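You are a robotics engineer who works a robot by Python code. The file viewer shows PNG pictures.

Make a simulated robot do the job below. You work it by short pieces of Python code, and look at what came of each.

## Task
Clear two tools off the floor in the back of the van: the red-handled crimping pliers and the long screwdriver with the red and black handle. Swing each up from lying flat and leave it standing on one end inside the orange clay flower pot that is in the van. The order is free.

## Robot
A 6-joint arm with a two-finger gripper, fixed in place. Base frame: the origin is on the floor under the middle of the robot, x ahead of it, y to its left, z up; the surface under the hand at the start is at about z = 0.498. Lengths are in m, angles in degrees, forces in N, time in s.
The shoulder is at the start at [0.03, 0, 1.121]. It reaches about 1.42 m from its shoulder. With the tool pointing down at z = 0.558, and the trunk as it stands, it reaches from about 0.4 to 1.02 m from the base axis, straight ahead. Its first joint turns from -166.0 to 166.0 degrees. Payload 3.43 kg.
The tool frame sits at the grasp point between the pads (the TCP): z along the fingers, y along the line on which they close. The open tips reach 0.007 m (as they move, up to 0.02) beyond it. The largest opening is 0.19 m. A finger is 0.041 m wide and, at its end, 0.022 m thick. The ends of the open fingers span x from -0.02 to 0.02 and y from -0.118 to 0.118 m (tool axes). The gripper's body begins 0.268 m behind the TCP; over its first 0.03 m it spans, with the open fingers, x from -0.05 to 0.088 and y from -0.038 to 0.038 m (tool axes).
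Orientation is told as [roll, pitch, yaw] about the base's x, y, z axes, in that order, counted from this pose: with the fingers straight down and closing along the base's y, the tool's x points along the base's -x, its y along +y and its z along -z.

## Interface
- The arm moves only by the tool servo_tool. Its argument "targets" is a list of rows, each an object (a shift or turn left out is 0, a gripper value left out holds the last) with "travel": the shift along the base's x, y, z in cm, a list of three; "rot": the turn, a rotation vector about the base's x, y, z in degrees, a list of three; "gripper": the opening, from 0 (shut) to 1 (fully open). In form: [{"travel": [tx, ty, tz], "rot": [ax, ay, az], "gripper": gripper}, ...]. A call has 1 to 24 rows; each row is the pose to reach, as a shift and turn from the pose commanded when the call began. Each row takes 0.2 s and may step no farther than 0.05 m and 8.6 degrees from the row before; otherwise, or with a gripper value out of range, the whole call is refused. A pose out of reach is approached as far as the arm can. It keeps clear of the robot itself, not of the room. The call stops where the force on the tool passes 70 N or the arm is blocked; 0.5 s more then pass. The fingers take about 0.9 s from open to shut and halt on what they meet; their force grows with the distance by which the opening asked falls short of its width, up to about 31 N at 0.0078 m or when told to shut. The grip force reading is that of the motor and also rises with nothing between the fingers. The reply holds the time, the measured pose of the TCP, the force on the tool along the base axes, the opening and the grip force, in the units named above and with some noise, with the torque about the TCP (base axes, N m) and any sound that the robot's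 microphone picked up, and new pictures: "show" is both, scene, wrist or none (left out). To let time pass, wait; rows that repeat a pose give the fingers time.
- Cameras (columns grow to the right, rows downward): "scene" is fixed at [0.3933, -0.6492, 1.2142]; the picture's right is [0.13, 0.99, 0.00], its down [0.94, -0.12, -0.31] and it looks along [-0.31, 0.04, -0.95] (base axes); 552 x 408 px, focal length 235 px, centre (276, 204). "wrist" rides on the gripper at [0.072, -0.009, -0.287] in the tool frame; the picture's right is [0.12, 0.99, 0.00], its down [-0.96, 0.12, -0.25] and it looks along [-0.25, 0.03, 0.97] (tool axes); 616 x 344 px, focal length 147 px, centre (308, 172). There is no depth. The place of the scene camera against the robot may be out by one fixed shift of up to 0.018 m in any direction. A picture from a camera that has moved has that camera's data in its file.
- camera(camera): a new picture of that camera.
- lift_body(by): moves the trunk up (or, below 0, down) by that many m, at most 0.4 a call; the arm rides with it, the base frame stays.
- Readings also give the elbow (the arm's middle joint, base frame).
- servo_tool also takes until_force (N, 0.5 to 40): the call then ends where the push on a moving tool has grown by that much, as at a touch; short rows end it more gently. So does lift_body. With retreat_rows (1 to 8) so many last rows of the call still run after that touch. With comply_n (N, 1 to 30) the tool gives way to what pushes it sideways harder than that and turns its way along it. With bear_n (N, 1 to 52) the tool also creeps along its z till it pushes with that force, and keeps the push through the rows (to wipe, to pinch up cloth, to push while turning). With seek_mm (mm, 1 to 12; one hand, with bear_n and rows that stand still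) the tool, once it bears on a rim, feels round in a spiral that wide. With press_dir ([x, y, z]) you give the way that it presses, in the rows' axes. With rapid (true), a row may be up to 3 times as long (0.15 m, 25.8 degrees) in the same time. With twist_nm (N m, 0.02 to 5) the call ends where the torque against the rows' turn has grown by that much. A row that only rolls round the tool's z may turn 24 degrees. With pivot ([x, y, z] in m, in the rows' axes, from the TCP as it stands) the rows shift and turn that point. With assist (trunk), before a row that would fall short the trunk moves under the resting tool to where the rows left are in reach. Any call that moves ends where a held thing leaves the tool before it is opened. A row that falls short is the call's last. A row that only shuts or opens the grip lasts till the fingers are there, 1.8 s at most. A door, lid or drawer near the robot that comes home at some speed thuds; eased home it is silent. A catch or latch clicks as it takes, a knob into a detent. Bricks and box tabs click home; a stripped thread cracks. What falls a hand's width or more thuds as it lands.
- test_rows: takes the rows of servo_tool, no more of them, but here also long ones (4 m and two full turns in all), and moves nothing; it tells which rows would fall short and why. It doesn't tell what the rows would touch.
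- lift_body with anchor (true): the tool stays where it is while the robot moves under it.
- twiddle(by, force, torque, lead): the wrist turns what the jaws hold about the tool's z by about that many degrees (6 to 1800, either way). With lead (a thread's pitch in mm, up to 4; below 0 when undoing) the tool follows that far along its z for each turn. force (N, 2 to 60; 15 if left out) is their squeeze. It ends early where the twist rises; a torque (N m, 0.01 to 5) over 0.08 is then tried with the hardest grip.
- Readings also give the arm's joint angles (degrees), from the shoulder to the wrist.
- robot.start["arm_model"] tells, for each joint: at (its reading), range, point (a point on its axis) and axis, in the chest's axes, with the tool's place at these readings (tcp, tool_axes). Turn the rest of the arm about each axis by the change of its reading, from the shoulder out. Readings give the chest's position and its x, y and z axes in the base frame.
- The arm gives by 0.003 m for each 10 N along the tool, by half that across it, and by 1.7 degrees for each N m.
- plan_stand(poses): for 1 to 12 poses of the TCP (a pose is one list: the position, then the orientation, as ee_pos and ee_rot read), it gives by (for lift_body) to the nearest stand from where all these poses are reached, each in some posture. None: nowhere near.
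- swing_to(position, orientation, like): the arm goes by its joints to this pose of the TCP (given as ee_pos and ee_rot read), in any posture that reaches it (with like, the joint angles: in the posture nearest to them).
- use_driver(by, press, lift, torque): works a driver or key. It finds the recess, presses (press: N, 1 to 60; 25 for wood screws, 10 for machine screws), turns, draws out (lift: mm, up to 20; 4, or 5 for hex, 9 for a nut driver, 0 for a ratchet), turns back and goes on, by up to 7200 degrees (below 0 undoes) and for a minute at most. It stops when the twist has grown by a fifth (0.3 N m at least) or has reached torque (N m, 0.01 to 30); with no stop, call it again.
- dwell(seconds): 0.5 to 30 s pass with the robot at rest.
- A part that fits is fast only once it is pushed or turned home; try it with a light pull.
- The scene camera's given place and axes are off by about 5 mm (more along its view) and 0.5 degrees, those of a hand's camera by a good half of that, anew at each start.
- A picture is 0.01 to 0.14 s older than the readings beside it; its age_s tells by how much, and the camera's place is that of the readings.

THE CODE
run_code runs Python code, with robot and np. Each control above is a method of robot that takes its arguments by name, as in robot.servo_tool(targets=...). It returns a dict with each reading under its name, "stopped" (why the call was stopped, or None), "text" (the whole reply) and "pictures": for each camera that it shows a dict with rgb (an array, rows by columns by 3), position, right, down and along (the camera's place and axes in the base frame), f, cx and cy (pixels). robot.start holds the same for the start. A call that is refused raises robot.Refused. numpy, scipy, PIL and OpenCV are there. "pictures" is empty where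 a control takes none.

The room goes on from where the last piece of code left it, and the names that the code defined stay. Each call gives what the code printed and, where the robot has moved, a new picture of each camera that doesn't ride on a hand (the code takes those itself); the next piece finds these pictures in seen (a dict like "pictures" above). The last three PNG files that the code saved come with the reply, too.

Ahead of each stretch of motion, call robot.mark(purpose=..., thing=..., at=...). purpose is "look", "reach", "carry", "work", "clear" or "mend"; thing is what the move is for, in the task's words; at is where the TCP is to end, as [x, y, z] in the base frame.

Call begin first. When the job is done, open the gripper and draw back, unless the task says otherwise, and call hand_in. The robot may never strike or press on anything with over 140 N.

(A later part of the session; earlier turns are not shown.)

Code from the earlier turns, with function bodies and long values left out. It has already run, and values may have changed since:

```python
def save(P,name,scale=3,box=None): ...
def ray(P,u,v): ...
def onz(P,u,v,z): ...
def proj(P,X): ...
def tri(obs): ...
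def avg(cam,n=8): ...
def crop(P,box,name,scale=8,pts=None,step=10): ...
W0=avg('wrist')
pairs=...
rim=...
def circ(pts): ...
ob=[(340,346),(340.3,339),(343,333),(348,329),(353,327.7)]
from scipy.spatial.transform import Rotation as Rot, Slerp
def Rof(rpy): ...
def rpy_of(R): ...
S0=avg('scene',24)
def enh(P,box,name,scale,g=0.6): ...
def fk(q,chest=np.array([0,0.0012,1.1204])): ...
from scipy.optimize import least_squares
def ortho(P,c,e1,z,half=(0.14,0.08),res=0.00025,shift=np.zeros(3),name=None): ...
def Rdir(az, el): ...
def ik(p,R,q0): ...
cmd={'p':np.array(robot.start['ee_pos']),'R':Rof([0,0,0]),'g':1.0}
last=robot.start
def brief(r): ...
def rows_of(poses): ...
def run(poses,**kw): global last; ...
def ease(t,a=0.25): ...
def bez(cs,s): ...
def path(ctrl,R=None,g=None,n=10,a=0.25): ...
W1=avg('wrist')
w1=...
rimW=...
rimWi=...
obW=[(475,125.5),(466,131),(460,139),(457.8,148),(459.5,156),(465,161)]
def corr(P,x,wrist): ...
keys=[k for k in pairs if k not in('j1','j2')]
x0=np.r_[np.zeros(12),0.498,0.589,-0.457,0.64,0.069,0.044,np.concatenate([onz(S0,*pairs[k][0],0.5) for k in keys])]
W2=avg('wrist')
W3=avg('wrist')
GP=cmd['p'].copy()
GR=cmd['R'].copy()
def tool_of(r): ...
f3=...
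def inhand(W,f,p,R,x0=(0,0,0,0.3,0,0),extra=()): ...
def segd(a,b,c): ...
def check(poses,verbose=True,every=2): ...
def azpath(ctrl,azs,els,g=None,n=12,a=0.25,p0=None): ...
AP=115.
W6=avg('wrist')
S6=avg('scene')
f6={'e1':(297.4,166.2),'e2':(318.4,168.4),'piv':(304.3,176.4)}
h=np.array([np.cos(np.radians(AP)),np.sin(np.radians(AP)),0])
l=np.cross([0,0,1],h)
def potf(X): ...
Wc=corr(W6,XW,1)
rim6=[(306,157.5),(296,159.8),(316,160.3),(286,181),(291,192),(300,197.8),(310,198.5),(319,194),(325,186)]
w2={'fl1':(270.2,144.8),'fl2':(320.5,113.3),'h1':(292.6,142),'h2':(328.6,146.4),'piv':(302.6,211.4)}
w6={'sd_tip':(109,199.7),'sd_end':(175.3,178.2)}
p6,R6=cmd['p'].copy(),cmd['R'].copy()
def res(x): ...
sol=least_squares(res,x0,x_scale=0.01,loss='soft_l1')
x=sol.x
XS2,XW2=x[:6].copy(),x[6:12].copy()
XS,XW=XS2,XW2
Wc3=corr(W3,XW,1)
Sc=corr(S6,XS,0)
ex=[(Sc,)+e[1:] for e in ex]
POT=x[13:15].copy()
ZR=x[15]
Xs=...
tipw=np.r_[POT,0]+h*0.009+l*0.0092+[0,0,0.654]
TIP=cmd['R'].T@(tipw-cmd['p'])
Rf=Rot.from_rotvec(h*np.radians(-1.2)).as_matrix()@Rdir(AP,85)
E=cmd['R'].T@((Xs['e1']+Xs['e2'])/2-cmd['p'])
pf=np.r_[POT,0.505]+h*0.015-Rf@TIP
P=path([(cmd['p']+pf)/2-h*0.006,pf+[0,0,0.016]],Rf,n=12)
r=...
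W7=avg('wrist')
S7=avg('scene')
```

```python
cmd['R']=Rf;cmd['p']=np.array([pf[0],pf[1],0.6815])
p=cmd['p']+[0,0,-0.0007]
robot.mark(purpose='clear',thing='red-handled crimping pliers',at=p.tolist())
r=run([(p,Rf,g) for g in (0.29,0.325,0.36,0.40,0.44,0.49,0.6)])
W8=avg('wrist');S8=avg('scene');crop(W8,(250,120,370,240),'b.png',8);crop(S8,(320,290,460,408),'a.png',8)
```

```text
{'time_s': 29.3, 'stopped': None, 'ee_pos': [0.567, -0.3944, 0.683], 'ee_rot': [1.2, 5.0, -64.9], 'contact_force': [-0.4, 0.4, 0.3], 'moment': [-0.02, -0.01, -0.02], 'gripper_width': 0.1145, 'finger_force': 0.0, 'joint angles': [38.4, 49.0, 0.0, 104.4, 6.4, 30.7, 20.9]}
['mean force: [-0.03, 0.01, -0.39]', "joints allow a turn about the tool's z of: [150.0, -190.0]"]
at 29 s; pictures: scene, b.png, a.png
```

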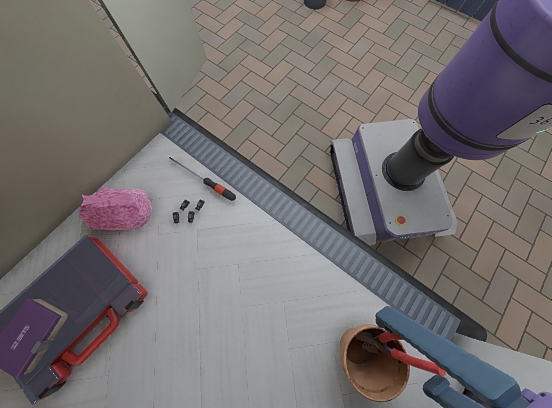

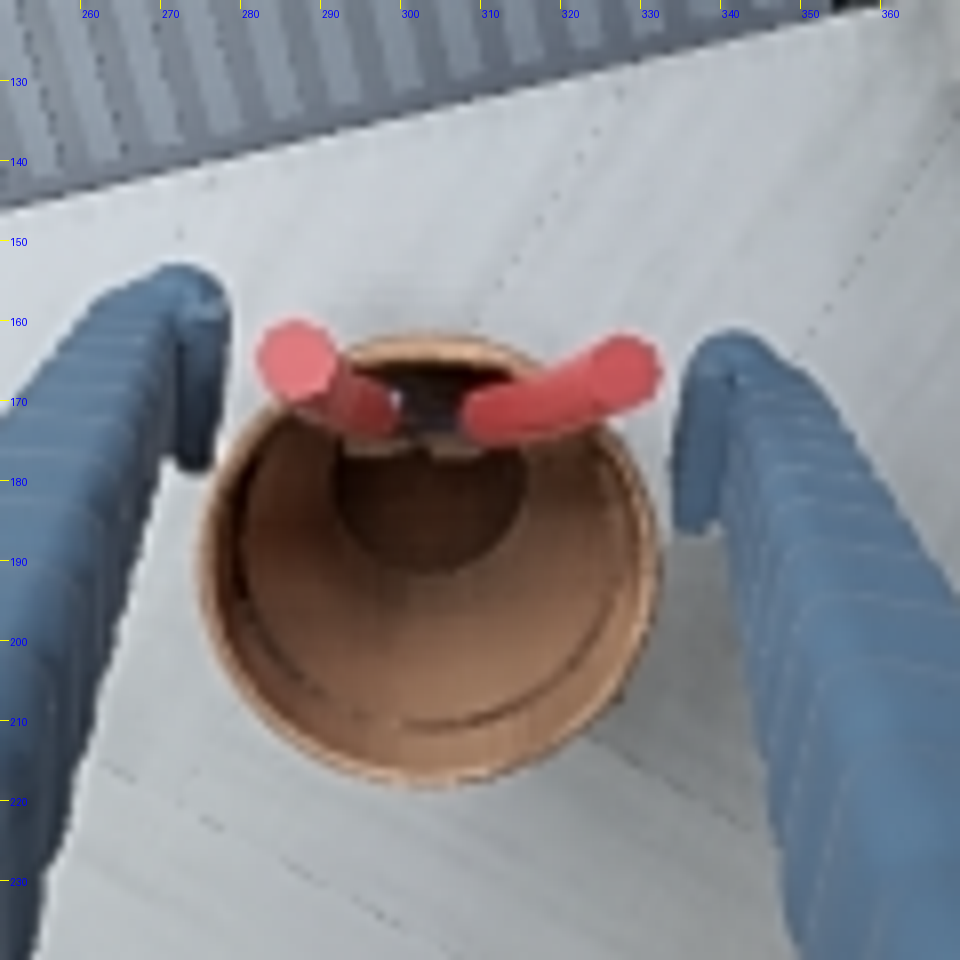

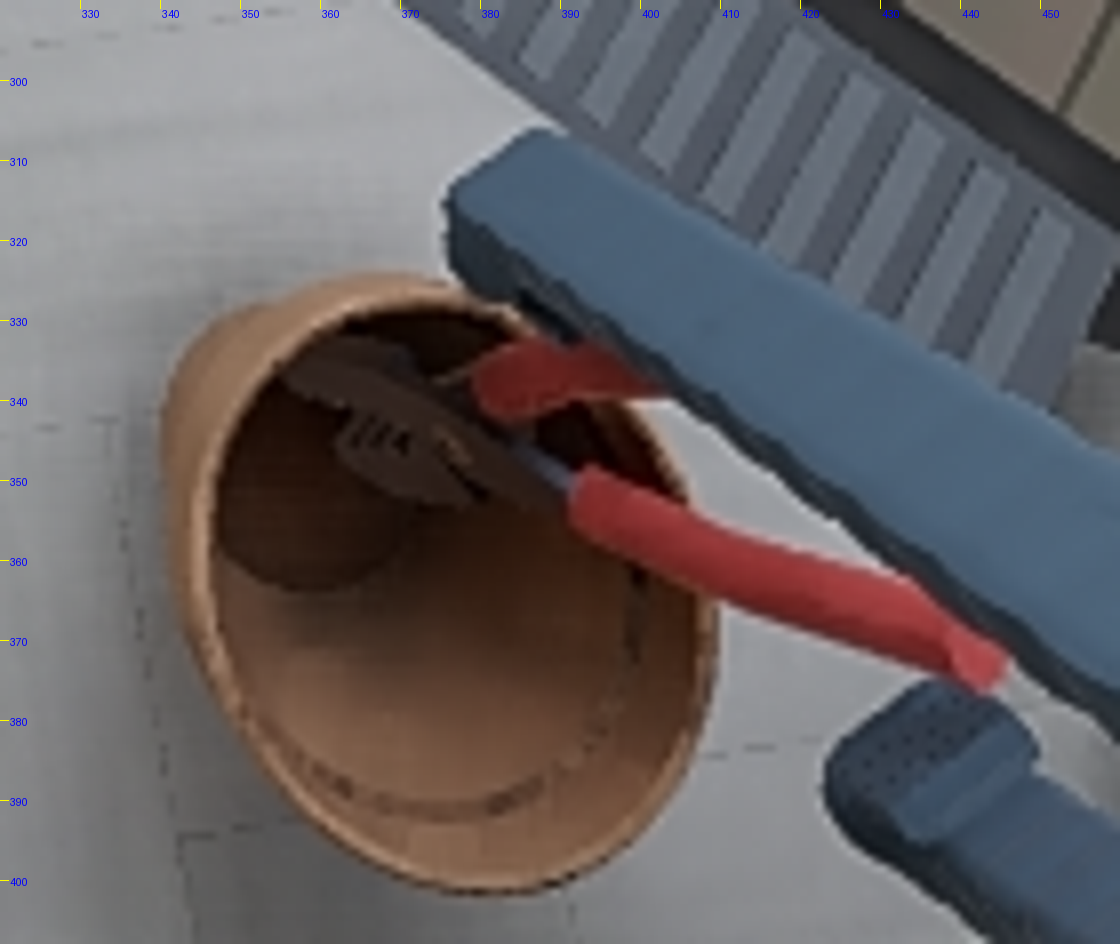

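```python
B=np.array([0.1418,-0.741,0.513]);T=np.array([-0.0322,-0.9495,0.513]);d=(T-B)/np.linalg.norm(T-B)
AZS=np.degrees(np.arctan2(d[1],d[0]))%360;G=B+d*0.185;print(AZS,G)
def Rlean(az,laz,lean,flip=False):
    a,b,c=np.radians([az,laz,lean]);xv=np.array([np.sin(c)*np.cos(b),np.sin(c)*np.sin(b),np.cos(c)])
    hh=np.array([np.cos(a),np.sin(a),0]);z=hh-np.array([0,0,1])*(hh@xv)/xv[2];z/=np.linalg.norm(z)
    if flip:xv=-xv
    return np.c_[xv,np.cross(z,xv),z]
for az in (0,10,20,30,40):
    for lean,zz in((8,0.655),(24,0.505)):
        R=Rlean(az,-65,lean);p=np.r_[POT,zz]-h*0.01+R[:,0]*0.185-R[:,2]*0.008
        q,e=ik(p,R,[73,80,0,89,75,81,11]);print(az,lean,p.round(3),q.round(),round(e,4),fk(q)[2][[3,5]].round(2).tolist())
for az in (AZS,AZS-180):
    q,e=ik(G+[0,0,0.008],Rdir(az,90),[90,75,0,60,0,45,90-az]);print(q.round(),e,fk(q)[2][[3,5]].round(2).tolist())
```

```text
230.1539085612278 [ 0.0233 -0.883   0.513 ]
0 8 [ 0.599 -0.484  0.839] [ 72.  68.   0. 123. 108.  90.  -3.] 0.0 [[0.2, -0.52, 1.29], [0.19, -0.48, 0.86]]
0 24 [ 0.621 -0.528  0.675] [ 71.  79.   0. 108. 110.  82.  15.] 0.0 [[0.22, -0.54, 1.18], [0.21, -0.53, 0.75]]
10 8 [ 0.6   -0.485  0.838] [ 74.  69.   0. 113.  96.  88.   6.] 0.0 [[0.18, -0.53, 1.28], [0.19, -0.56, 0.85]]
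10 24 [ 0.621 -0.53   0.675] [73. 83.  0. 95. 97. 83. 25.] 0.0 [[0.2, -0.54, 1.15], [0.21, -0.6, 0.72]]
20 8 [ 0.6   -0.486  0.838] [ 74.  71.   0. 101.  86.  90.  15.] 0.0 [[0.18, -0.53, 1.26], [0.21, -0.63, 0.84]]
20 24 [ 0.621 -0.531  0.674] [73. 87.  0. 81. 86. 89. 36.] 0.0 [[0.19, -0.55, 1.1], [0.23, -0.67, 0.69]]
30 8 [ 0.601 -0.488  0.838] [73. 74.  0. 89. 78. 94. 24.] 0.0 [[0.19, -0.54, 1.23], [0.24, -0.7, 0.83]]
30 24 [ 0.621 -0.532  0.674] [73. 94.  0. 62. 79. 97. 47.] 0.0 [[0.2, -0.54, 1.03], [0.26, -0.74, 0.66]]
40 8 [ 0.601 -0.489  0.838] [ 71.  79.   0.  75.  71. 101.  32.] 0.0 [[0.21, -0.54, 1.19], [0.28, -0.76, 0.82]]
40 24 [ 0.622 -0.534  0.673] [ 71. 105.   0.  35.  78. 108.  62.] 0.0 [[0.21, -0.51, 0.93], [0.31, -0.8, 0.63]]
[  90.   75.    0.   63.   -0.   42. -141.] 1.3778490329434756e-08 [[0.03, -0.56, 1.22], [0.02, -0.88, 0.94]]
[90. 75.  0. 63. -0. 42. 39.] 1.4015628623253581e-08 [[0.03, -0.56, 1.22], [0.02, -0.88, 0.94]]
at 29 s; pictures: none, as the robot has not moved
```

```python
cmd['p']=np.array([pf[0],pf[1],0.6825])
Rs=Rdir(AZS-180,90)
def spline(knots,n,a=0.2):
    from scipy.interpolate import BSpline
    k=3;m=len(knots);t=np.r_[[0]*k,np.linspace(0,1,m-k+1),[1]*k];b=BSpline(t,np.array(knots,float),k)
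    u=np.linspace(0,1,400);X=b(u);s=np.r_[0,np.cumsum(np.linalg.norm(np.diff(X,axis=0),axis=1))]
    ss=[ease(i/n,a)*s[-1] for i in range(1,n+1)]
    return [b(np.interp(v,s,u)) for v in ss],np.array(ss),s[-1]
def sm(t):t=np.clip(t,0,1);return t*t*(3-2*t)
p0=cmd['p'].copy();pre=np.r_[G[:2],0.57]
pts,ss,L=spline([p0,p0+[0,0,0.07],p0+[0,0,0.125],[0.42,-0.45,0.80],[0.2,-0.63,0.74],pre+[0.01,0.01,0.09],pre],24,a=0.16)
rv=Rot.from_matrix(Rs@cmd['R'].T).as_rotvec()
PC=[(p,Rot.from_rotvec(rv*sm((s-0.11)/(L-0.13))).as_matrix()@cmd['R'],0.6+(0.17-0.6)*sm((s-0.25)/(L-0.32))) for p,s in zip(pts,ss)]
print(L);check(PC,every=1)
# later swing
Rp=Rlean(22,-65,14,True);pp=np.r_[POT,0.66]-h*0.012-Rp[:,0]*0.185-Rp[:,2]*0.008
rv2=Rot.from_matrix(Rp@Rs.T).as_rotvec();print(np.degrees(rv2),np.degrees(np.linalg.norm(rv2)))
q=np.array([90,75,0,63,0,42,39.])
for s in np.linspace(0,1,11):
    R=Rot.from_rotvec(rv2*s).as_matrix()@Rs;p=bez([pre,pre+[0.1,0.1,0.22],pp],s);q,e=ik(p,R,q)
    print(p.round(2),q.round(),'butt',(p+R[:,0]*0.185).round(2),fk(q)[2][[3,5]].round(2).tolist())
```

```text
0.9024133738098162
[ 0.566 -0.395  0.688] [ 39.  49. 104.   6.  31.  21.] el [ 0.39 -0.28  1.46] wr [ 0.57 -0.43  1.1 ] cam 0.282 0.0
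[ 0.566 -0.395  0.706] [ 39.  47. 104.   6.  33.  21.] el [ 0.38 -0.28  1.48] wr [ 0.57 -0.43  1.12] cam 0.281 0.0
[ 0.565 -0.395  0.735] [ 39.  45. 104.   6.  35.  22.] el [ 0.37 -0.27  1.49] wr [ 0.57 -0.43  1.15] cam 0.28 0.0
[ 0.558 -0.397  0.775] [ 39.  42. 104.   5.  38.  22.] el [ 0.35 -0.26  1.52] wr [ 0.57 -0.43  1.19] cam 0.272 0.0
[ 0.525 -0.41   0.798] [ 42.  39. 107.   5.  39.  20.] el [ 0.32 -0.26  1.54] wr [ 0.53 -0.45  1.21] cam 0.242 0.0
[ 0.484 -0.428  0.801] [ 45.  37. 109.   5.  38.  18.] el [ 0.3  -0.27  1.55] wr [ 0.49 -0.46  1.21] cam 0.206 0.0
[ 0.444 -0.449  0.797] [ 49.  37. 112.   4.  36.  16.] el [ 0.28 -0.28  1.55] wr [ 0.45 -0.48  1.21] cam 0.172 0.0
[ 0.406 -0.472  0.791] [ 53.  37. 113.   4.  35.  16.] el [ 0.26 -0.3   1.55] wr [ 0.41 -0.5   1.2 ] cam 0.142 0.0
[ 0.37  -0.497  0.784] [ 57.  37. 113.   4.  33.  16.] el [ 0.24 -0.32  1.55] wr [ 0.37 -0.53  1.2 ] cam 0.121 0.0
[ 0.335 -0.523  0.775] [ 61.  38. 113.   3.  32.  17.] el [ 0.22 -0.34  1.54] wr [ 0.34 -0.55  1.19] cam 0.113 0.0
[ 0.302 -0.552  0.766] [ 65.  39. 112.   3.  32.  19.] el [ 0.2  -0.36  1.54] wr [ 0.3  -0.58  1.18] cam 0.119 0.0
[ 0.27  -0.581  0.756] [ 68.  41. 111.   2.  32.  21.] el [ 0.18 -0.37  1.53] wr [ 0.27 -0.6   1.17] cam 0.138 0.0
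[ 0.239 -0.612  0.746] [ 72.  42. 108.   2.  32.  24.] el [ 0.16 -0.39  1.51] wr [ 0.24 -0.63  1.16] cam 0.165 0.0
[ 0.209 -0.644  0.735] [ 75.  44. 106.   2.  32.  27.] el [ 0.14 -0.41  1.5 ] wr [ 0.21 -0.66  1.15] cam 0.195 0.0
[ 0.181 -0.677  0.725] [ 78.  46. 102.   1.  33.  30.] el [ 0.12 -0.43  1.48] wr [ 0.18 -0.69  1.14] cam 0.225 0.0
[ 0.154 -0.711  0.713] [80. 49. 98.  1. 34. 32.] el [ 0.11 -0.45  1.46] wr [ 0.15 -0.72  1.13] cam 0.254 0.0
[ 0.127 -0.744  0.7  ] [83. 52. 93.  1. 36. 35.] el [ 0.09 -0.47  1.44] wr [ 0.13 -0.75  1.12] cam 0.282 0.0
[ 0.102 -0.778  0.685] [85. 55. 88.  0. 38. 37.] el [ 0.07 -0.49  1.42] wr [ 0.1  -0.78  1.1 ] cam 0.307 0.0
[ 0.077 -0.811  0.667] [87. 58. 82.  0. 40. 39.] el [ 0.06 -0.51  1.39] wr [ 0.08 -0.81  1.08] cam 0.33 0.0
[ 0.054 -0.842  0.644] [88. 62. 76.  0. 42. 40.] el [ 0.05 -0.52  1.35] wr [ 0.05 -0.84  1.06] cam 0.35 0.0
[ 0.037 -0.866  0.617] [90. 66. 71.  0. 43. 40.] el [ 0.03 -0.54  1.31] wr [ 0.04 -0.87  1.03] cam 0.363 0.0
[ 0.027 -0.878  0.592] [90. 69. 67. -0. 44. 40.] el [ 0.03 -0.55  1.29] wr [ 0.03 -0.88  1.01] cam 0.368 0.0
[ 0.024 -0.882  0.576] [90. 71. 65. -0. 44. 39.] el [ 0.03 -0.55  1.27] wr [ 0.02 -0.88  0.99] cam 0.37 0.0
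[ 0.023 -0.883  0.57 ] [90. 71. 65. -0. 44. 39.] el [ 0.03 -0.55  1.26] wr [ 0.02 -0.88  0.98] cam 0.371 0.0
max step [0.0448 5.6323]
[-79.8178 -74.6064 103.2929] 150.35434433813646
[ 0.02 -0.88  0.57] [90. 71.  0. 65. -0. 44. 39.] butt [ 0.14 -0.74  0.57] [[0.03, -0.55, 1.26], [0.02, -0.88, 0.99]]
[ 0.05 -0.86  0.61] [93. 63.  0. 82. 17. 29. 12.] butt [ 0.14 -0.7   0.6 ] [[0.0, -0.52, 1.35], [-0.01, -0.81, 1.02]]
[ 0.08 -0.84  0.65] [ 96.  57.   0.  94.  49.  25. -31.] butt [ 0.14 -0.66  0.63] [[-0.02, -0.5, 1.39], [-0.04, -0.74, 1.04]]
[ 0.12 -0.81  0.69] [ 98.  55.   0. 102.  74.  31. -68.] butt [ 0.15 -0.63  0.65] [[-0.04, -0.48, 1.41], [-0.07, -0.69, 1.04]]
[ 0.16 -0.77  0.72] [100.  54.   0. 107.  84.  41. -91.] butt [ 0.17 -0.6   0.66] [[-0.06, -0.48, 1.42], [-0.09, -0.65, 1.02]]
[ 0.22 -0.74  0.75] [ 101.   56.    0.  110.   87.   52. -107.] butt [ 0.21 -0.57  0.66] [[-0.06, -0.49, 1.41], [-0.09, -0.63, 1.0]]
[ 0.28 -0.7   0.77] [ 100.   58.    0.  111.   87.   62. -120.] butt [ 0.26 -0.55  0.66] [[-0.06, -0.5, 1.38], [-0.08, -0.62, 0.97]]
[ 0.35 -0.66  0.79] [  96.   62.    0.  110.   86.   71. -131.] butt [ 0.32 -0.53  0.66] [[-0.03, -0.52, 1.35], [-0.04, -0.62, 0.93]]
[ 0.43 -0.61  0.81] [  90.   65.    0.  108.   85.   79. -140.] butt [ 0.39 -0.51  0.66] [[0.03, -0.54, 1.32], [0.02, -0.63, 0.9]]
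[ 0.52 -0.56  0.83] [  83.   69.    0.  103.   84.   85. -148.] butt [ 0.48 -0.49  0.66] [[0.1, -0.54, 1.29], [0.11, -0.65, 0.87]]
[ 0.61 -0.51  0.84] [  74.   72.    0.   96.   84.   90. -154.] butt [ 0.59 -0.47  0.66] [[0.19, -0.53, 1.26], [0.22, -0.66, 0.84]]
at 29 s; pictures: none, as the robot has not moved
```

```python
up=cmd['p']+[0,0,0.09]
robot.mark(purpose='clear',thing='red-handled crimping pliers',at=up.tolist())
r=run(path([up],n=5))
p0=cmd['p'].copy()
pts,ss,L=spline([p0,[0.50,-0.41,0.79],[0.38,-0.47,0.79],[0.2,-0.63,0.73],pre+[0.01,0.01,0.09],pre],22,a=0.16)
rv=Rot.from_matrix(Rs@cmd['R'].T).as_rotvec()
PC=[(p,Rot.from_rotvec(rv*sm(s/L)).as_matrix()@cmd['R'],0.6+(0.17-0.6)*sm((s-0.12)/(L-0.2))) for p,s in zip(pts,ss)]
check(PC,False)
robot.mark(purpose='reach',thing='long screwdriver with the red and black handle',at=[G[0],G[1],0.521])
r=run(PC)
W9=avg('wrist');S9=avg('scene');save(W9,'w.png',2);crop(S9,(320,290,460,408),'a.png',8)
ortho(corr(W9,XW,1),G,-d,0.513,half=(0.2,0.07),res=0.0003,name='b.png')
```

```text
{'time_s': 30.8, 'stopped': None, 'ee_pos': [0.5673, -0.396, 0.7696], 'ee_rot': [1.2, 4.9, -64.9], 'contact_force': [-0.3, 0.4, 0.2], 'moment': [0.03, 0.02, 0.0], 'gripper_width': 0.1145, 'finger_force': 0.0, 'joint angles': [38.4, 41.9, 0.0, 103.9, 5.3, 38.2, 22.3]}
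["joints allow a turn about the tool's z of: [150.0, -190.0]"]
max step [0.0438 5.2618]
{'time_s': 35.5, 'stopped': None, 'ee_pos': [0.0232, -0.8828, 0.5681], 'ee_rot': [0.0, 0.0, -129.9], 'contact_force': [-1.3, -0.1, -0.8], 'moment': [0.01, 0.01, 0.02], 'gripper_width': 0.0321, 'finger_force': 0.1, 'joint angles': [90.4, 71.0, 0.0, 65.3, 0.0, 43.8, 39.4]}
["joints allow a turn about the tool's z of: [130.0, -210.0]"]
at 36 s; pictures: scene, w.png, a.png, b.png
```

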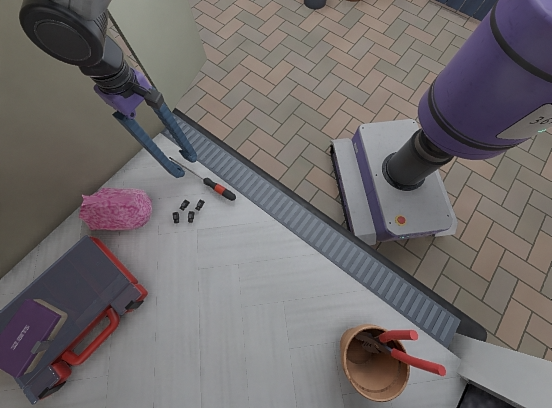

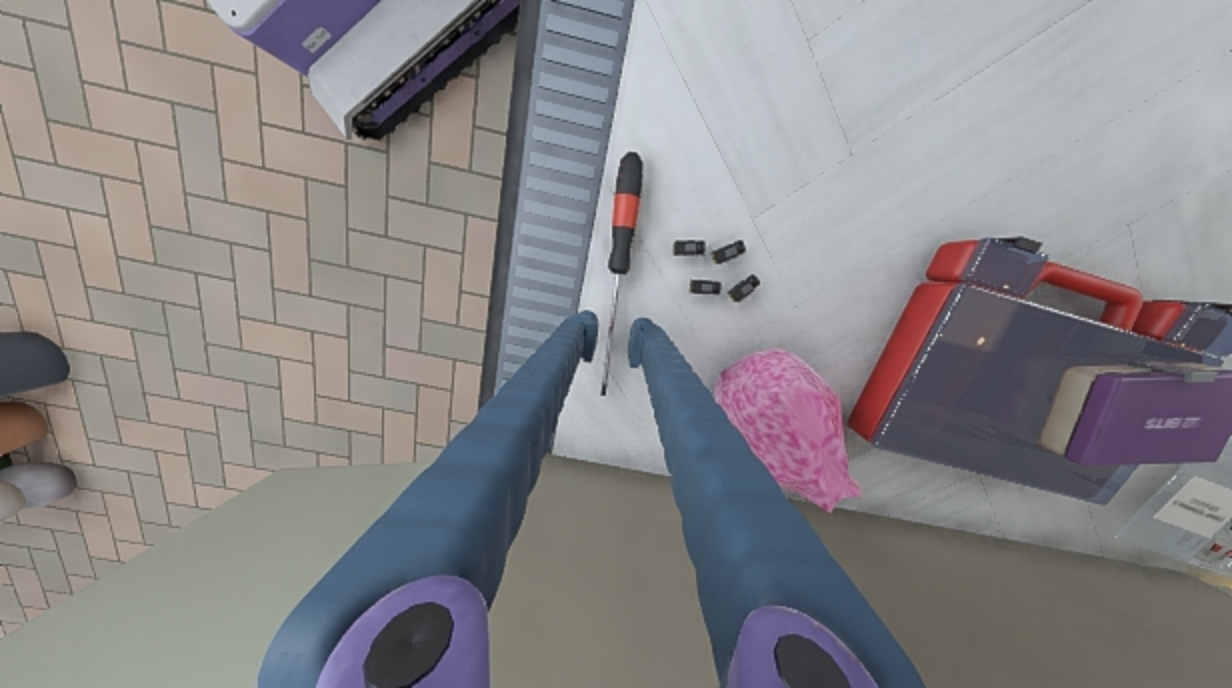

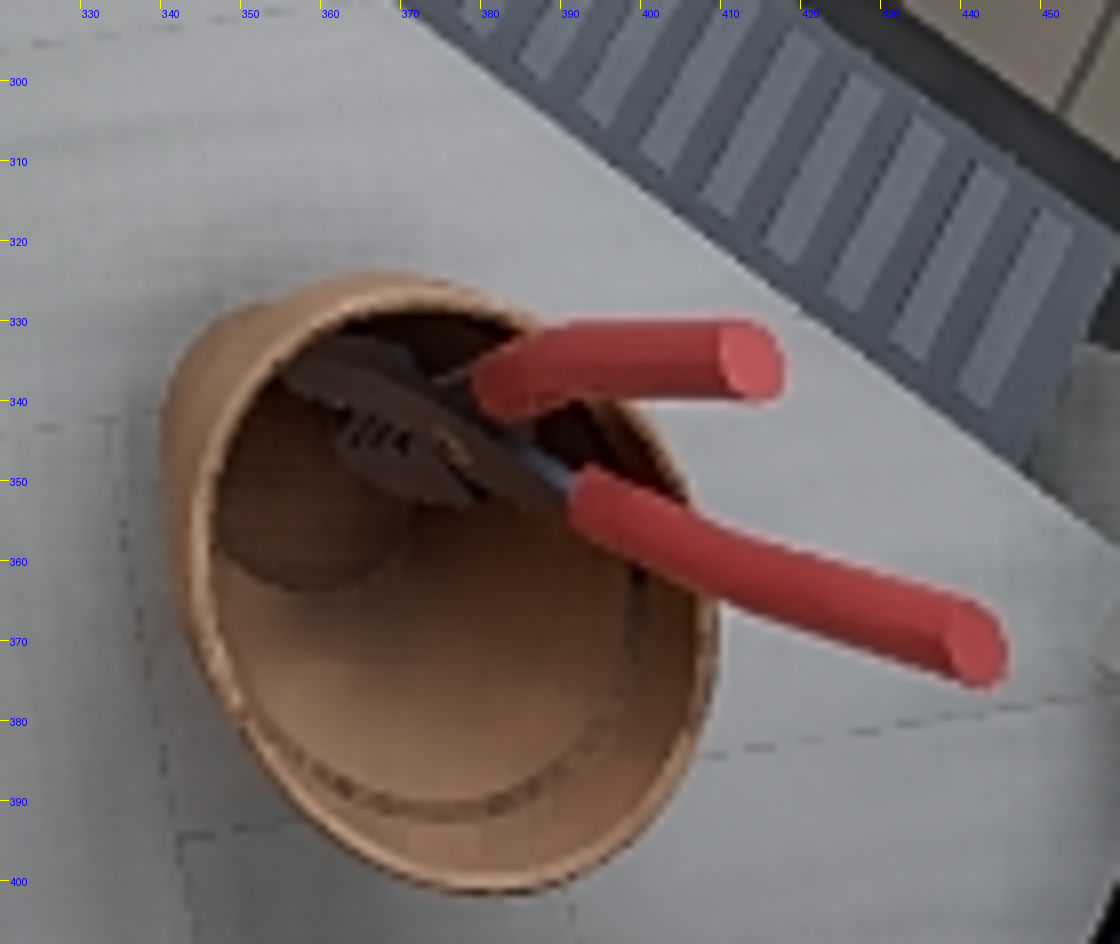

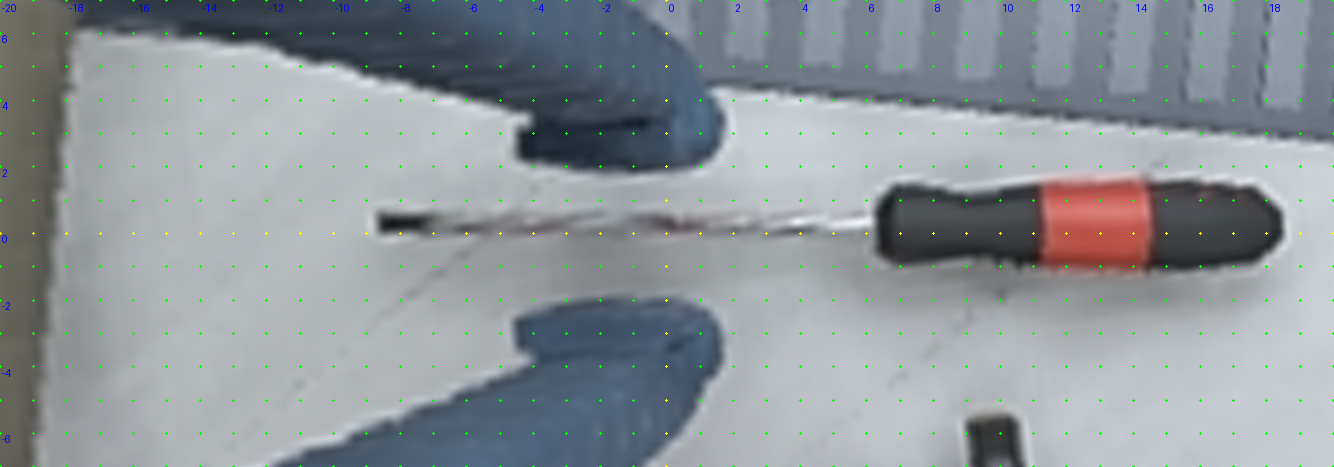

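```python
e2=np.cross([0,0,1],-d)
gp=G+e2*0.003-d*0.003;gp[2]=0.5218
robot.mark(purpose='reach',thing='long screwdriver with the red and black handle',at=gp.tolist())
P=path([gp+[0,0,0.025],gp],Rs,0.125,n=8)
r=run(P)
if abs(r['contact_force'][2])<3:
    r=run([(gp,Rs,0.07),(gp,Rs,0.0)])
GP2,GR2=gp.copy(),Rs.copy()
W10=avg('wrist');crop(W10,(250,50,370,215),'b.png',6)
```

```text
{'time_s': 37.4, 'stopped': None, 'ee_pos': [0.0231, -0.8788, 0.5212], 'ee_rot': [-0.1, 0.0, -129.8], 'contact_force': [0.0, 0.2, 0.1], 'moment': [0.01, 0.03, 0.0], 'gripper_width': 0.0246, 'finger_force': 0.1, 'joint angles': [90.5, 74.5, 0.0, 64.0, 0.0, 41.8, 39.4]}
["joints allow a turn about the tool's z of: [130.0, -210.0]"]
{'time_s': 38.4, 'stopped': None, 'ee_pos': [0.0236, -0.8789, 0.5232], 'ee_rot': [-0.1, 0.0, -129.8], 'contact_force': [0.0, -0.1, 0.3], 'moment': [0.02, -0.01, 0.04], 'gripper_width': 0.0057, 'finger_force': 29.4, 'joint angles': [90.5, 74.4, 0.0, 64.2, 0.0, 41.6, 39.4]}
['mean force: [-0.07, -0.15, 0.26]', "joints allow a turn about the tool's z of: [130.0, -210.0]"]
at 38 s; pictures: scene, b.png
```

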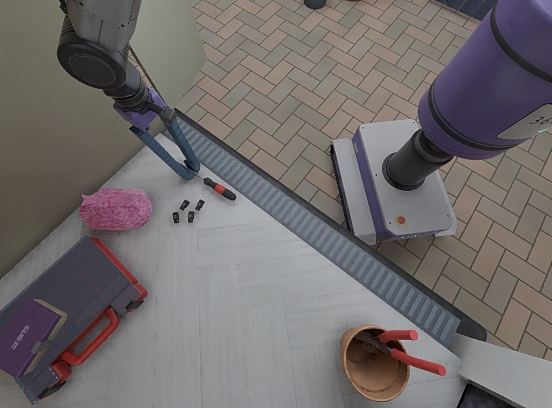

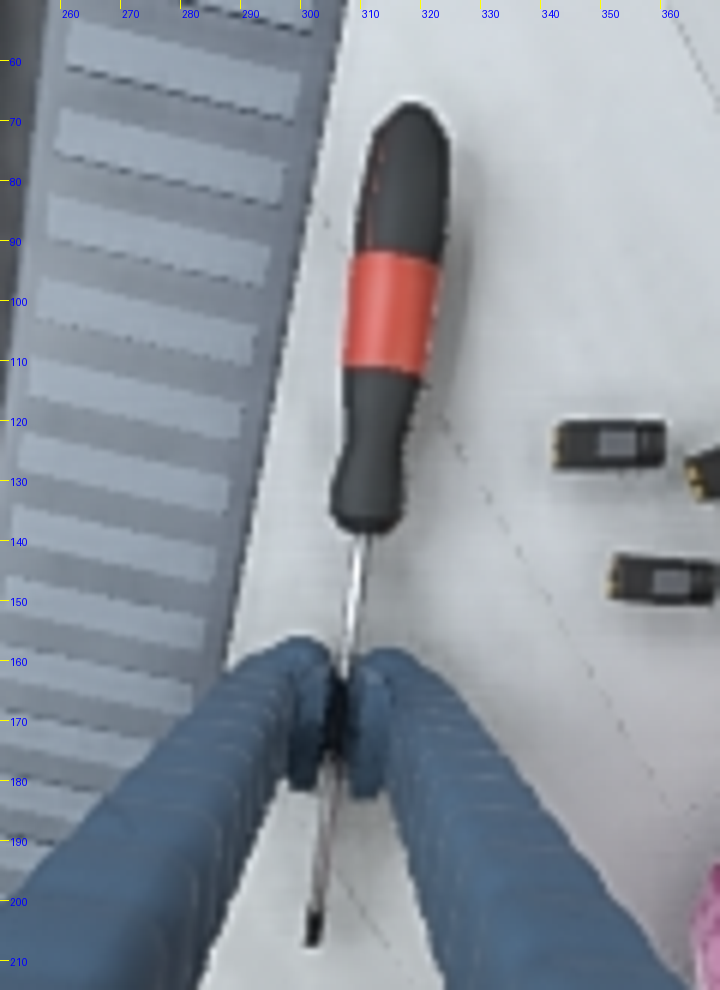

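```python
robot.mark(purpose='carry',thing='long screwdriver with the red and black handle',at=[0.62,-0.53,0.675])
r=run(path([gp+[0,0,0.03],gp+[0.006,0.008,0.065]],n=6))
W11=avg('wrist');crop(W11,(250,50,370,215),'b.png',6)
```

```text
{'time_s': 40.0, 'stopped': None, 'ee_pos': [0.0296, -0.8716, 0.5864], 'ee_rot': [-0.1, -0.1, -129.8], 'contact_force': [0.2, -0.2, -0.9], 'moment': [-0.07, 0.13, -0.03], 'gripper_width': 0.0057, 'finger_force': 28.7, 'joint angles': [90.0, 68.4, 0.0, 68.8, -0.2, 42.8, 40.0]}
["joints allow a turn about the tool's z of: [130.0, -210.0]"]
at 40 s; pictures: scene, b.png
```

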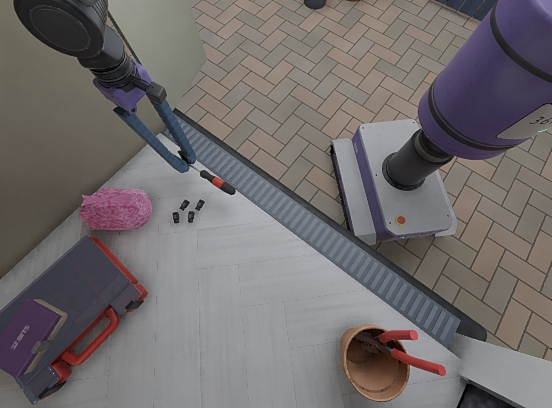

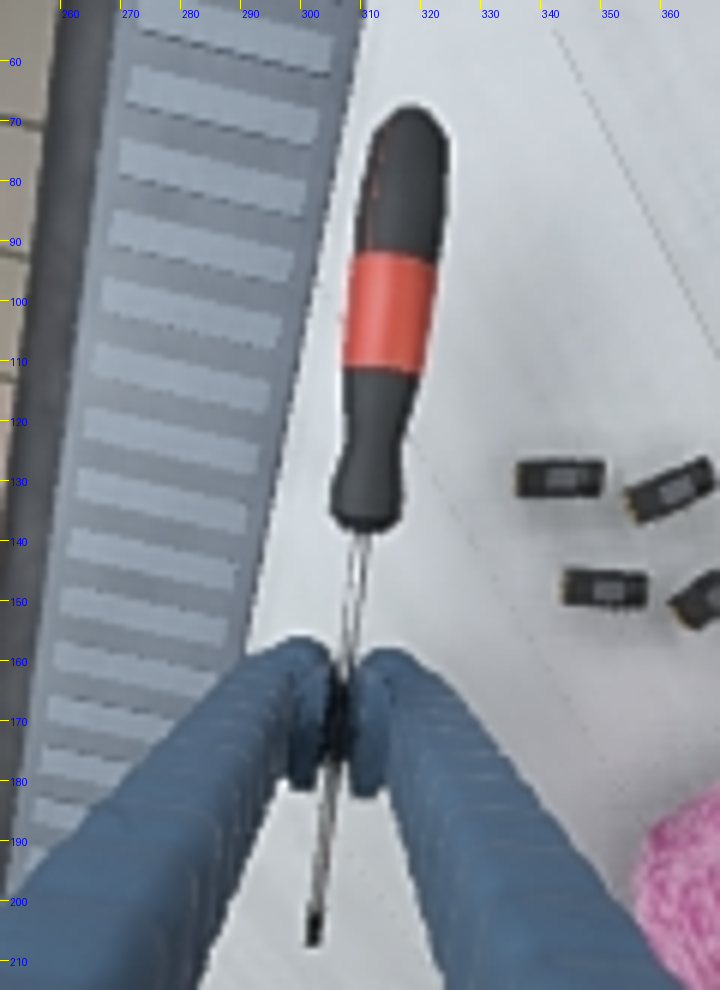

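```python
Wc=corr(W10,XW,1)
BUTT=GR2.T@(onz(Wc,318.5,66.8,0.512)-GP2);print(BUTT,GR2.T@(onz(Wc,302,207.6,0.512)-GP2))
BUTT=np.array([BUTT[0],0,0.011])
Rp=Rlean(22,-65,12,True);bp=np.r_[POT,0.66]-h*0.014
b0=cmd['p']+cmd['R']@BUTT
rv2=Rot.from_matrix(Rp@cmd['R'].T).as_rotvec()
PD=[]
for i in range(1,25):
    s=ease(i/24,0.2);R=Rot.from_rotvec(rv2*s).as_matrix()@cmd['R']
    b=bez([b0,b0+[0.15,0.14,0.04],bp+l*0.14+[0,0,0.005],bp],s);PD.append((b-R@BUTT,R,0))
    if i>14:print(potf(b))
check(PD);print(robot.test_rows(targets=rows_of(PD))['text'])
```

```text
[ 0.1831 -0.0029  0.0098] [-0.0907 -0.0012  0.0098]
[-0.013   0.1595  0.6485]
[-0.0129  0.1336  0.6521]
[-0.013   0.1082  0.6551]
[-0.0132  0.0835  0.6575]
[-0.0135  0.0594  0.6592]
[-0.0138  0.0375  0.6601]
[-0.0139  0.0208  0.6604]
[-0.014   0.0092  0.6602]
[-0.014   0.0023  0.6601]
[-0.014 -0.     0.66 ]
[ 0.033 -0.87   0.588] [90. 68. 70.  1. 42. 39.] el [ 0.03 -0.54  1.29] wr [ 0.03 -0.87  1.  ] cam 0.367 0.0
[ 0.063 -0.86   0.596] [90. 65. 77.  7. 34. 30.] el [ 0.03 -0.53  1.32] wr [ 0.04 -0.83  1.01] cam 0.362 0.0
[ 0.126 -0.839  0.615] [89. 60. 90. 30. 23.  0.] el [ 0.04 -0.52  1.37] wr [ 0.05 -0.77  1.02] cam 0.353 0.0
[ 0.203 -0.812  0.644] [ 88.  57. 101.  74.  21. -54.] el [ 0.05 -0.5   1.4 ] wr [ 0.05 -0.71  1.02] cam 0.346 0.0
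[ 0.278 -0.781  0.676] [ 87.  56. 108.  99.  31. -89.] el [ 0.05 -0.49  1.41] wr [ 0.06 -0.66  1.01] cam 0.342 0.0
[ 0.35  -0.744  0.711] [  87.   56.  113.  106.   44. -108.] el [ 0.06 -0.5   1.4 ] wr [ 0.07 -0.62  0.99] cam 0.337 0.0
[ 0.417 -0.704  0.745] [  85.   58.  114.  106.   55. -121.] el [ 0.07 -0.5   1.39] wr [ 0.08 -0.61  0.97] cam 0.327 0.0
[ 0.476 -0.66   0.777] [  84.   61.  114.  103.   66. -131.] el [ 0.09 -0.51  1.36] wr [ 0.1  -0.6   0.94] cam 0.309 0.0
[ 0.526 -0.613  0.804] [  81.   64.  111.   98.   75. -140.] el [ 0.11 -0.52  1.33] wr [ 0.12 -0.61  0.91] cam 0.284 0.0
[ 0.566 -0.564  0.825] [  78.   67.  106.   92.   82. -148.] el [ 0.14 -0.53  1.3 ] wr [ 0.16 -0.63  0.88] cam 0.253 0.0
[ 0.592 -0.524  0.836] [  76.   70.  100.   87.   88. -153.] el [ 0.17 -0.53  1.27] wr [ 0.2  -0.65  0.86] cam 0.226 0.0
[ 0.603 -0.505  0.839] [  74.   72.   97.   84.   90. -156.] el [ 0.18 -0.53  1.26] wr [ 0.22 -0.66  0.85] cam 0.213 0.0
[ 0.604 -0.502  0.839] [  74.   72.   97.   84.   91. -157.] el [ 0.18 -0.53  1.26] wr [ 0.22 -0.66  0.84] cam 0.211 0.0
max step [0.0442 7.904 ]
every row is in reach
at 40 s; pictures: scene
```

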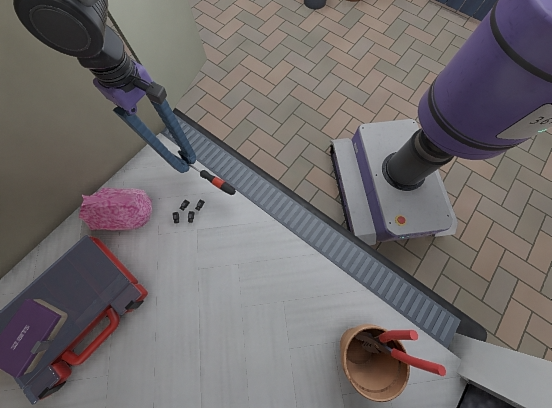

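```python
qa,_=ik(cmd['p'],cmd['R'],last['joint angles']);qb,_=ik(PD[-1][0],Rp,[74,72,0,97,84,91,-157])
us=np.linspace(0,1,201);Rq=[fk(qa+(qb-qa)*u_)[1] for u_ in us]
ang=np.r_[0,np.cumsum([Rot.from_matrix(b@a.T).magnitude() for a,b in zip(Rq[:-1],Rq[1:])])];print(np.degrees(ang[-1]))
PD=[]
for i in range(1,25):
    s=ease(i/24,0.2);R=fk(qa+(qb-qa)*np.interp(s*ang[-1],ang,us))[1];R=Rot.from_matrix(R).as_matrix()
    b=bez([b0,b0+[0.15,0.14,0.04],bp+l*0.14+[0,0,0.005],bp],s);PD.append((b-R@BUTT,R,0))
check(PD);print(robot.test_rows(targets=rows_of(PD))['text'])
```

```text
182.33416554911213
[ 0.033 -0.87   0.586] [90. 69. 68.  0. 43. 39.] el [ 0.03 -0.55  1.28] wr [ 0.03 -0.87  1.  ] cam 0.366 0.0
[ 0.07  -0.865  0.577] [89. 72. 63.  4. 50. 31.] el [ 0.04 -0.55  1.26] wr [ 0.05 -0.89  0.99] cam 0.352 0.0
[ 0.15  -0.849  0.563] [86. 77. 52. 10. 61. 17.] el [ 0.07 -0.56  1.2 ] wr [ 0.09 -0.92  0.97] cam 0.326 0.0
[ 0.252 -0.818  0.557] [83. 83. 41. 18. 73.  2.] el [ 0.1  -0.57  1.14] wr [ 0.14 -0.94  0.94] cam 0.301 0.0
[ 0.354 -0.78   0.569] [ 80.  88.  33.  27.  82. -12.] el [ 0.13 -0.56  1.1 ] wr [ 0.2  -0.95  0.91] cam 0.284 0.0
[ 0.447 -0.737  0.602] [ 77.  89.  32.  36.  86. -27.] el [ 0.16 -0.56  1.09] wr [ 0.24 -0.94  0.9 ] cam 0.262 0.0
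[ 0.522 -0.695  0.651] [ 75.  86.  40.  46.  87. -45.] el [ 0.18 -0.55  1.11] wr [ 0.27 -0.91  0.9 ] cam 0.232 0.0
[ 0.573 -0.655  0.709] [ 74.  82.  51.  56.  86. -67.] el [ 0.19 -0.55  1.16] wr [ 0.28 -0.88  0.9 ] cam 0.205 0.0
[ 0.6   -0.615  0.766] [ 74.  77.  64.  65.  86. -92.] el [ 0.19 -0.54  1.21] wr [ 0.27 -0.83  0.9 ] cam 0.192 0.0
[ 0.608 -0.571  0.81 ] [  74.   73.   79.   74.   87. -118.] el [ 0.18 -0.54  1.24] wr [ 0.25 -0.77  0.88] cam 0.195 0.0
[ 0.606 -0.529  0.833] [  74.   72.   90.   80.   89. -142.] el [ 0.18 -0.53  1.26] wr [ 0.23 -0.7   0.86] cam 0.205 0.0
[ 0.604 -0.506  0.839] [  74.   72.   96.   84.   90. -155.] el [ 0.18 -0.53  1.26] wr [ 0.22 -0.66  0.85] cam 0.21 0.0
[ 0.604 -0.502  0.839] [  74.   72.   97.   84.   91. -157.] el [ 0.18 -0.53  1.26] wr [ 0.22 -0.66  0.84] cam 0.211 0.0
max step [0.055 9.493]
every row is in reach
at 40 s; pictures: scene
```

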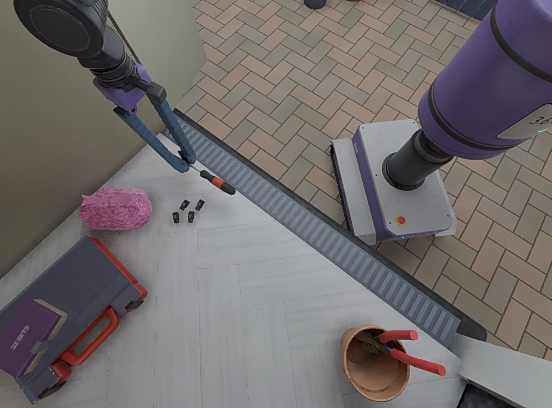

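```python
PD=[]
for i in range(1,25):
    s=ease(i/24,0.2);Rj=Rot.from_matrix(fk(qa+(qb-qa)*np.interp(s*ang[-1],ang,us))[1]).as_matrix()
    Rl=Rot.from_rotvec(rv2*s).as_matrix()@cmd['R']
    R=Rot.from_rotvec(0.35*Rot.from_matrix(Rj@Rl.T).as_rotvec()).as_matrix()@Rl
    b=bez([b0,b0+[0.13,0.15,0.08],bp+l*0.14+[0,0,0.01],bp],s);PD.append((b-R@BUTT,R,0))
print('tip z',np.round([(p+R@[-0.091,0,0.01])[2] for p,R,g in PD],3))
check(PD);print(robot.test_rows(targets=rows_of(PD))['text'])
```

```text
tip z [0.577 0.58  0.583 0.589 0.597 0.608 0.622 0.638 0.657 0.679 0.704 0.73  0.757 0.785 0.813 0.839 0.863 0.884 0.901 0.914 0.922 0.926 0.928 0.928]
[ 0.033 -0.87   0.588] [90. 68. 69.  1. 42. 39.] el [ 0.03 -0.55  1.29] wr [ 0.03 -0.87  1.  ] cam 0.367 0.0
[ 0.063 -0.861  0.595] [89. 67. 73.  6. 39. 30.] el [ 0.03 -0.54  1.31] wr [ 0.04 -0.85  1.01] cam 0.361 0.0
[ 0.128 -0.842  0.61 ] [88. 64. 79. 18. 35. 10.] el [ 0.04 -0.53  1.33] wr [ 0.05 -0.82  1.02] cam 0.349 0.0
[ 0.212 -0.817  0.632] [ 87.  61.  85.  37.  34. -18.] el [ 0.06 -0.52  1.36] wr [ 0.07 -0.79  1.02] cam 0.333 0.0
[ 0.297 -0.787  0.659] [ 86.  60.  90.  55.  38. -45.] el [ 0.07 -0.51  1.37] wr [ 0.09 -0.77  1.02] cam 0.318 0.0
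[ 0.378 -0.751  0.693] [ 85.  60.  93.  68.  45. -69.] el [ 0.08 -0.51  1.37] wr [ 0.1  -0.75  1.  ] cam 0.304 0.0
[ 0.449 -0.711  0.73 ] [ 83.  61.  95.  77.  55. -89.] el [ 0.09 -0.52  1.36] wr [ 0.12 -0.73  0.98] cam 0.289 0.0
[ 0.507 -0.665  0.767] [  81.   63.   97.   82.   65. -106.] el [ 0.11 -0.52  1.34] wr [ 0.14 -0.71  0.95] cam 0.272 0.0
[ 0.55  -0.618  0.799] [  79.   65.   97.   84.   74. -122.] el [ 0.13 -0.53  1.32] wr [ 0.16 -0.69  0.92] cam 0.254 0.0
[ 0.58  -0.568  0.824] [  77.   68.   97.   85.   82. -137.] el [ 0.15 -0.53  1.29] wr [ 0.18 -0.68  0.89] cam 0.234 0.0
[ 0.597 -0.526  0.836] [  75.   71.   97.   85.   88. -149.] el [ 0.17 -0.53  1.27] wr [ 0.21 -0.67  0.86] cam 0.219 0.0
[ 0.603 -0.505  0.839] [  74.   72.   97.   84.   90. -156.] el [ 0.18 -0.53  1.26] wr [ 0.22 -0.66  0.85] cam 0.212 0.0
[ 0.604 -0.502  0.839] [  74.   72.   97.   84.   91. -157.] el [ 0.18 -0.53  1.26] wr [ 0.22 -0.66  0.84] cam 0.211 0.0
max step [0.0475 8.6007]
every row is in reach
at 40 s; pictures: scene
```

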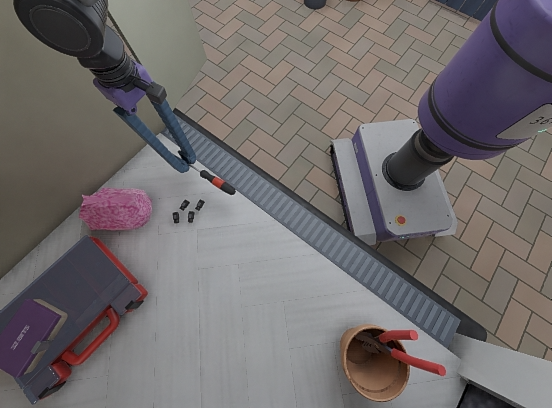

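```python
PD=[]
for i in range(1,25):
    s=ease(i/24,0.18);Rj=Rot.from_matrix(fk(qa+(qb-qa)*np.interp(s*ang[-1],ang,us))[1]).as_matrix()
    Rl=Rot.from_rotvec(rv2*s).as_matrix()@cmd['R']
    R=Rot.from_rotvec(0.33*Rot.from_matrix(Rj@Rl.T).as_rotvec()).as_matrix()@Rl
    b=bez([b0,b0+[0.13,0.15,0.08],bp+l*0.14+[0,0,0.01],bp],s);PD.append((b-R@BUTT,R,0))
check(PD,False)
robot.mark(purpose='carry',thing='long screwdriver with the red and black handle',at=[0.615,-0.523,0.677])
r=run(PD)
W12=avg('wrist');S12=avg('scene');save(W12,'w.png',2)
bw=cmd['p']+cmd['R']@BUTT;tw=cmd['p']+cmd['R']@[-0.091,0,0.01]
ring=[np.r_[POT+0.0703*np.array([np.cos(a),np.sin(a)]),ZR] for a in np.linspace(0,6.28,24)]
crop(S12,(320,290,460,408),'a.png',8,pts=[proj(corr(S12,XS,0),X) for X in [bw,tw]+ring])
crop(W12,(250,0,390,130),'b.png',8,pts=[proj(corr(W12,XW,1),X) for X in [bw,tw]+ring])
```

```text
max step [0.0461 8.356 ]
{'time_s': 45.1, 'stopped': None, 'ee_pos': [0.6034, -0.5018, 0.8389], 'ee_rot': [88.4, -77.9, -66.3], 'contact_force': [-0.4, 0.5, -0.3], 'moment': [-0.04, 0.01, 0.01], 'gripper_width': 0.0057, 'finger_force': 29.2, 'joint angles': [73.9, 71.9, 0.0, 96.8, 84.1, 90.9, -156.6]}
["joints allow a turn about the tool's z of: [330.0, -10.0]"]
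at 45 s; pictures: scene, w.png, a.png, b.png
```

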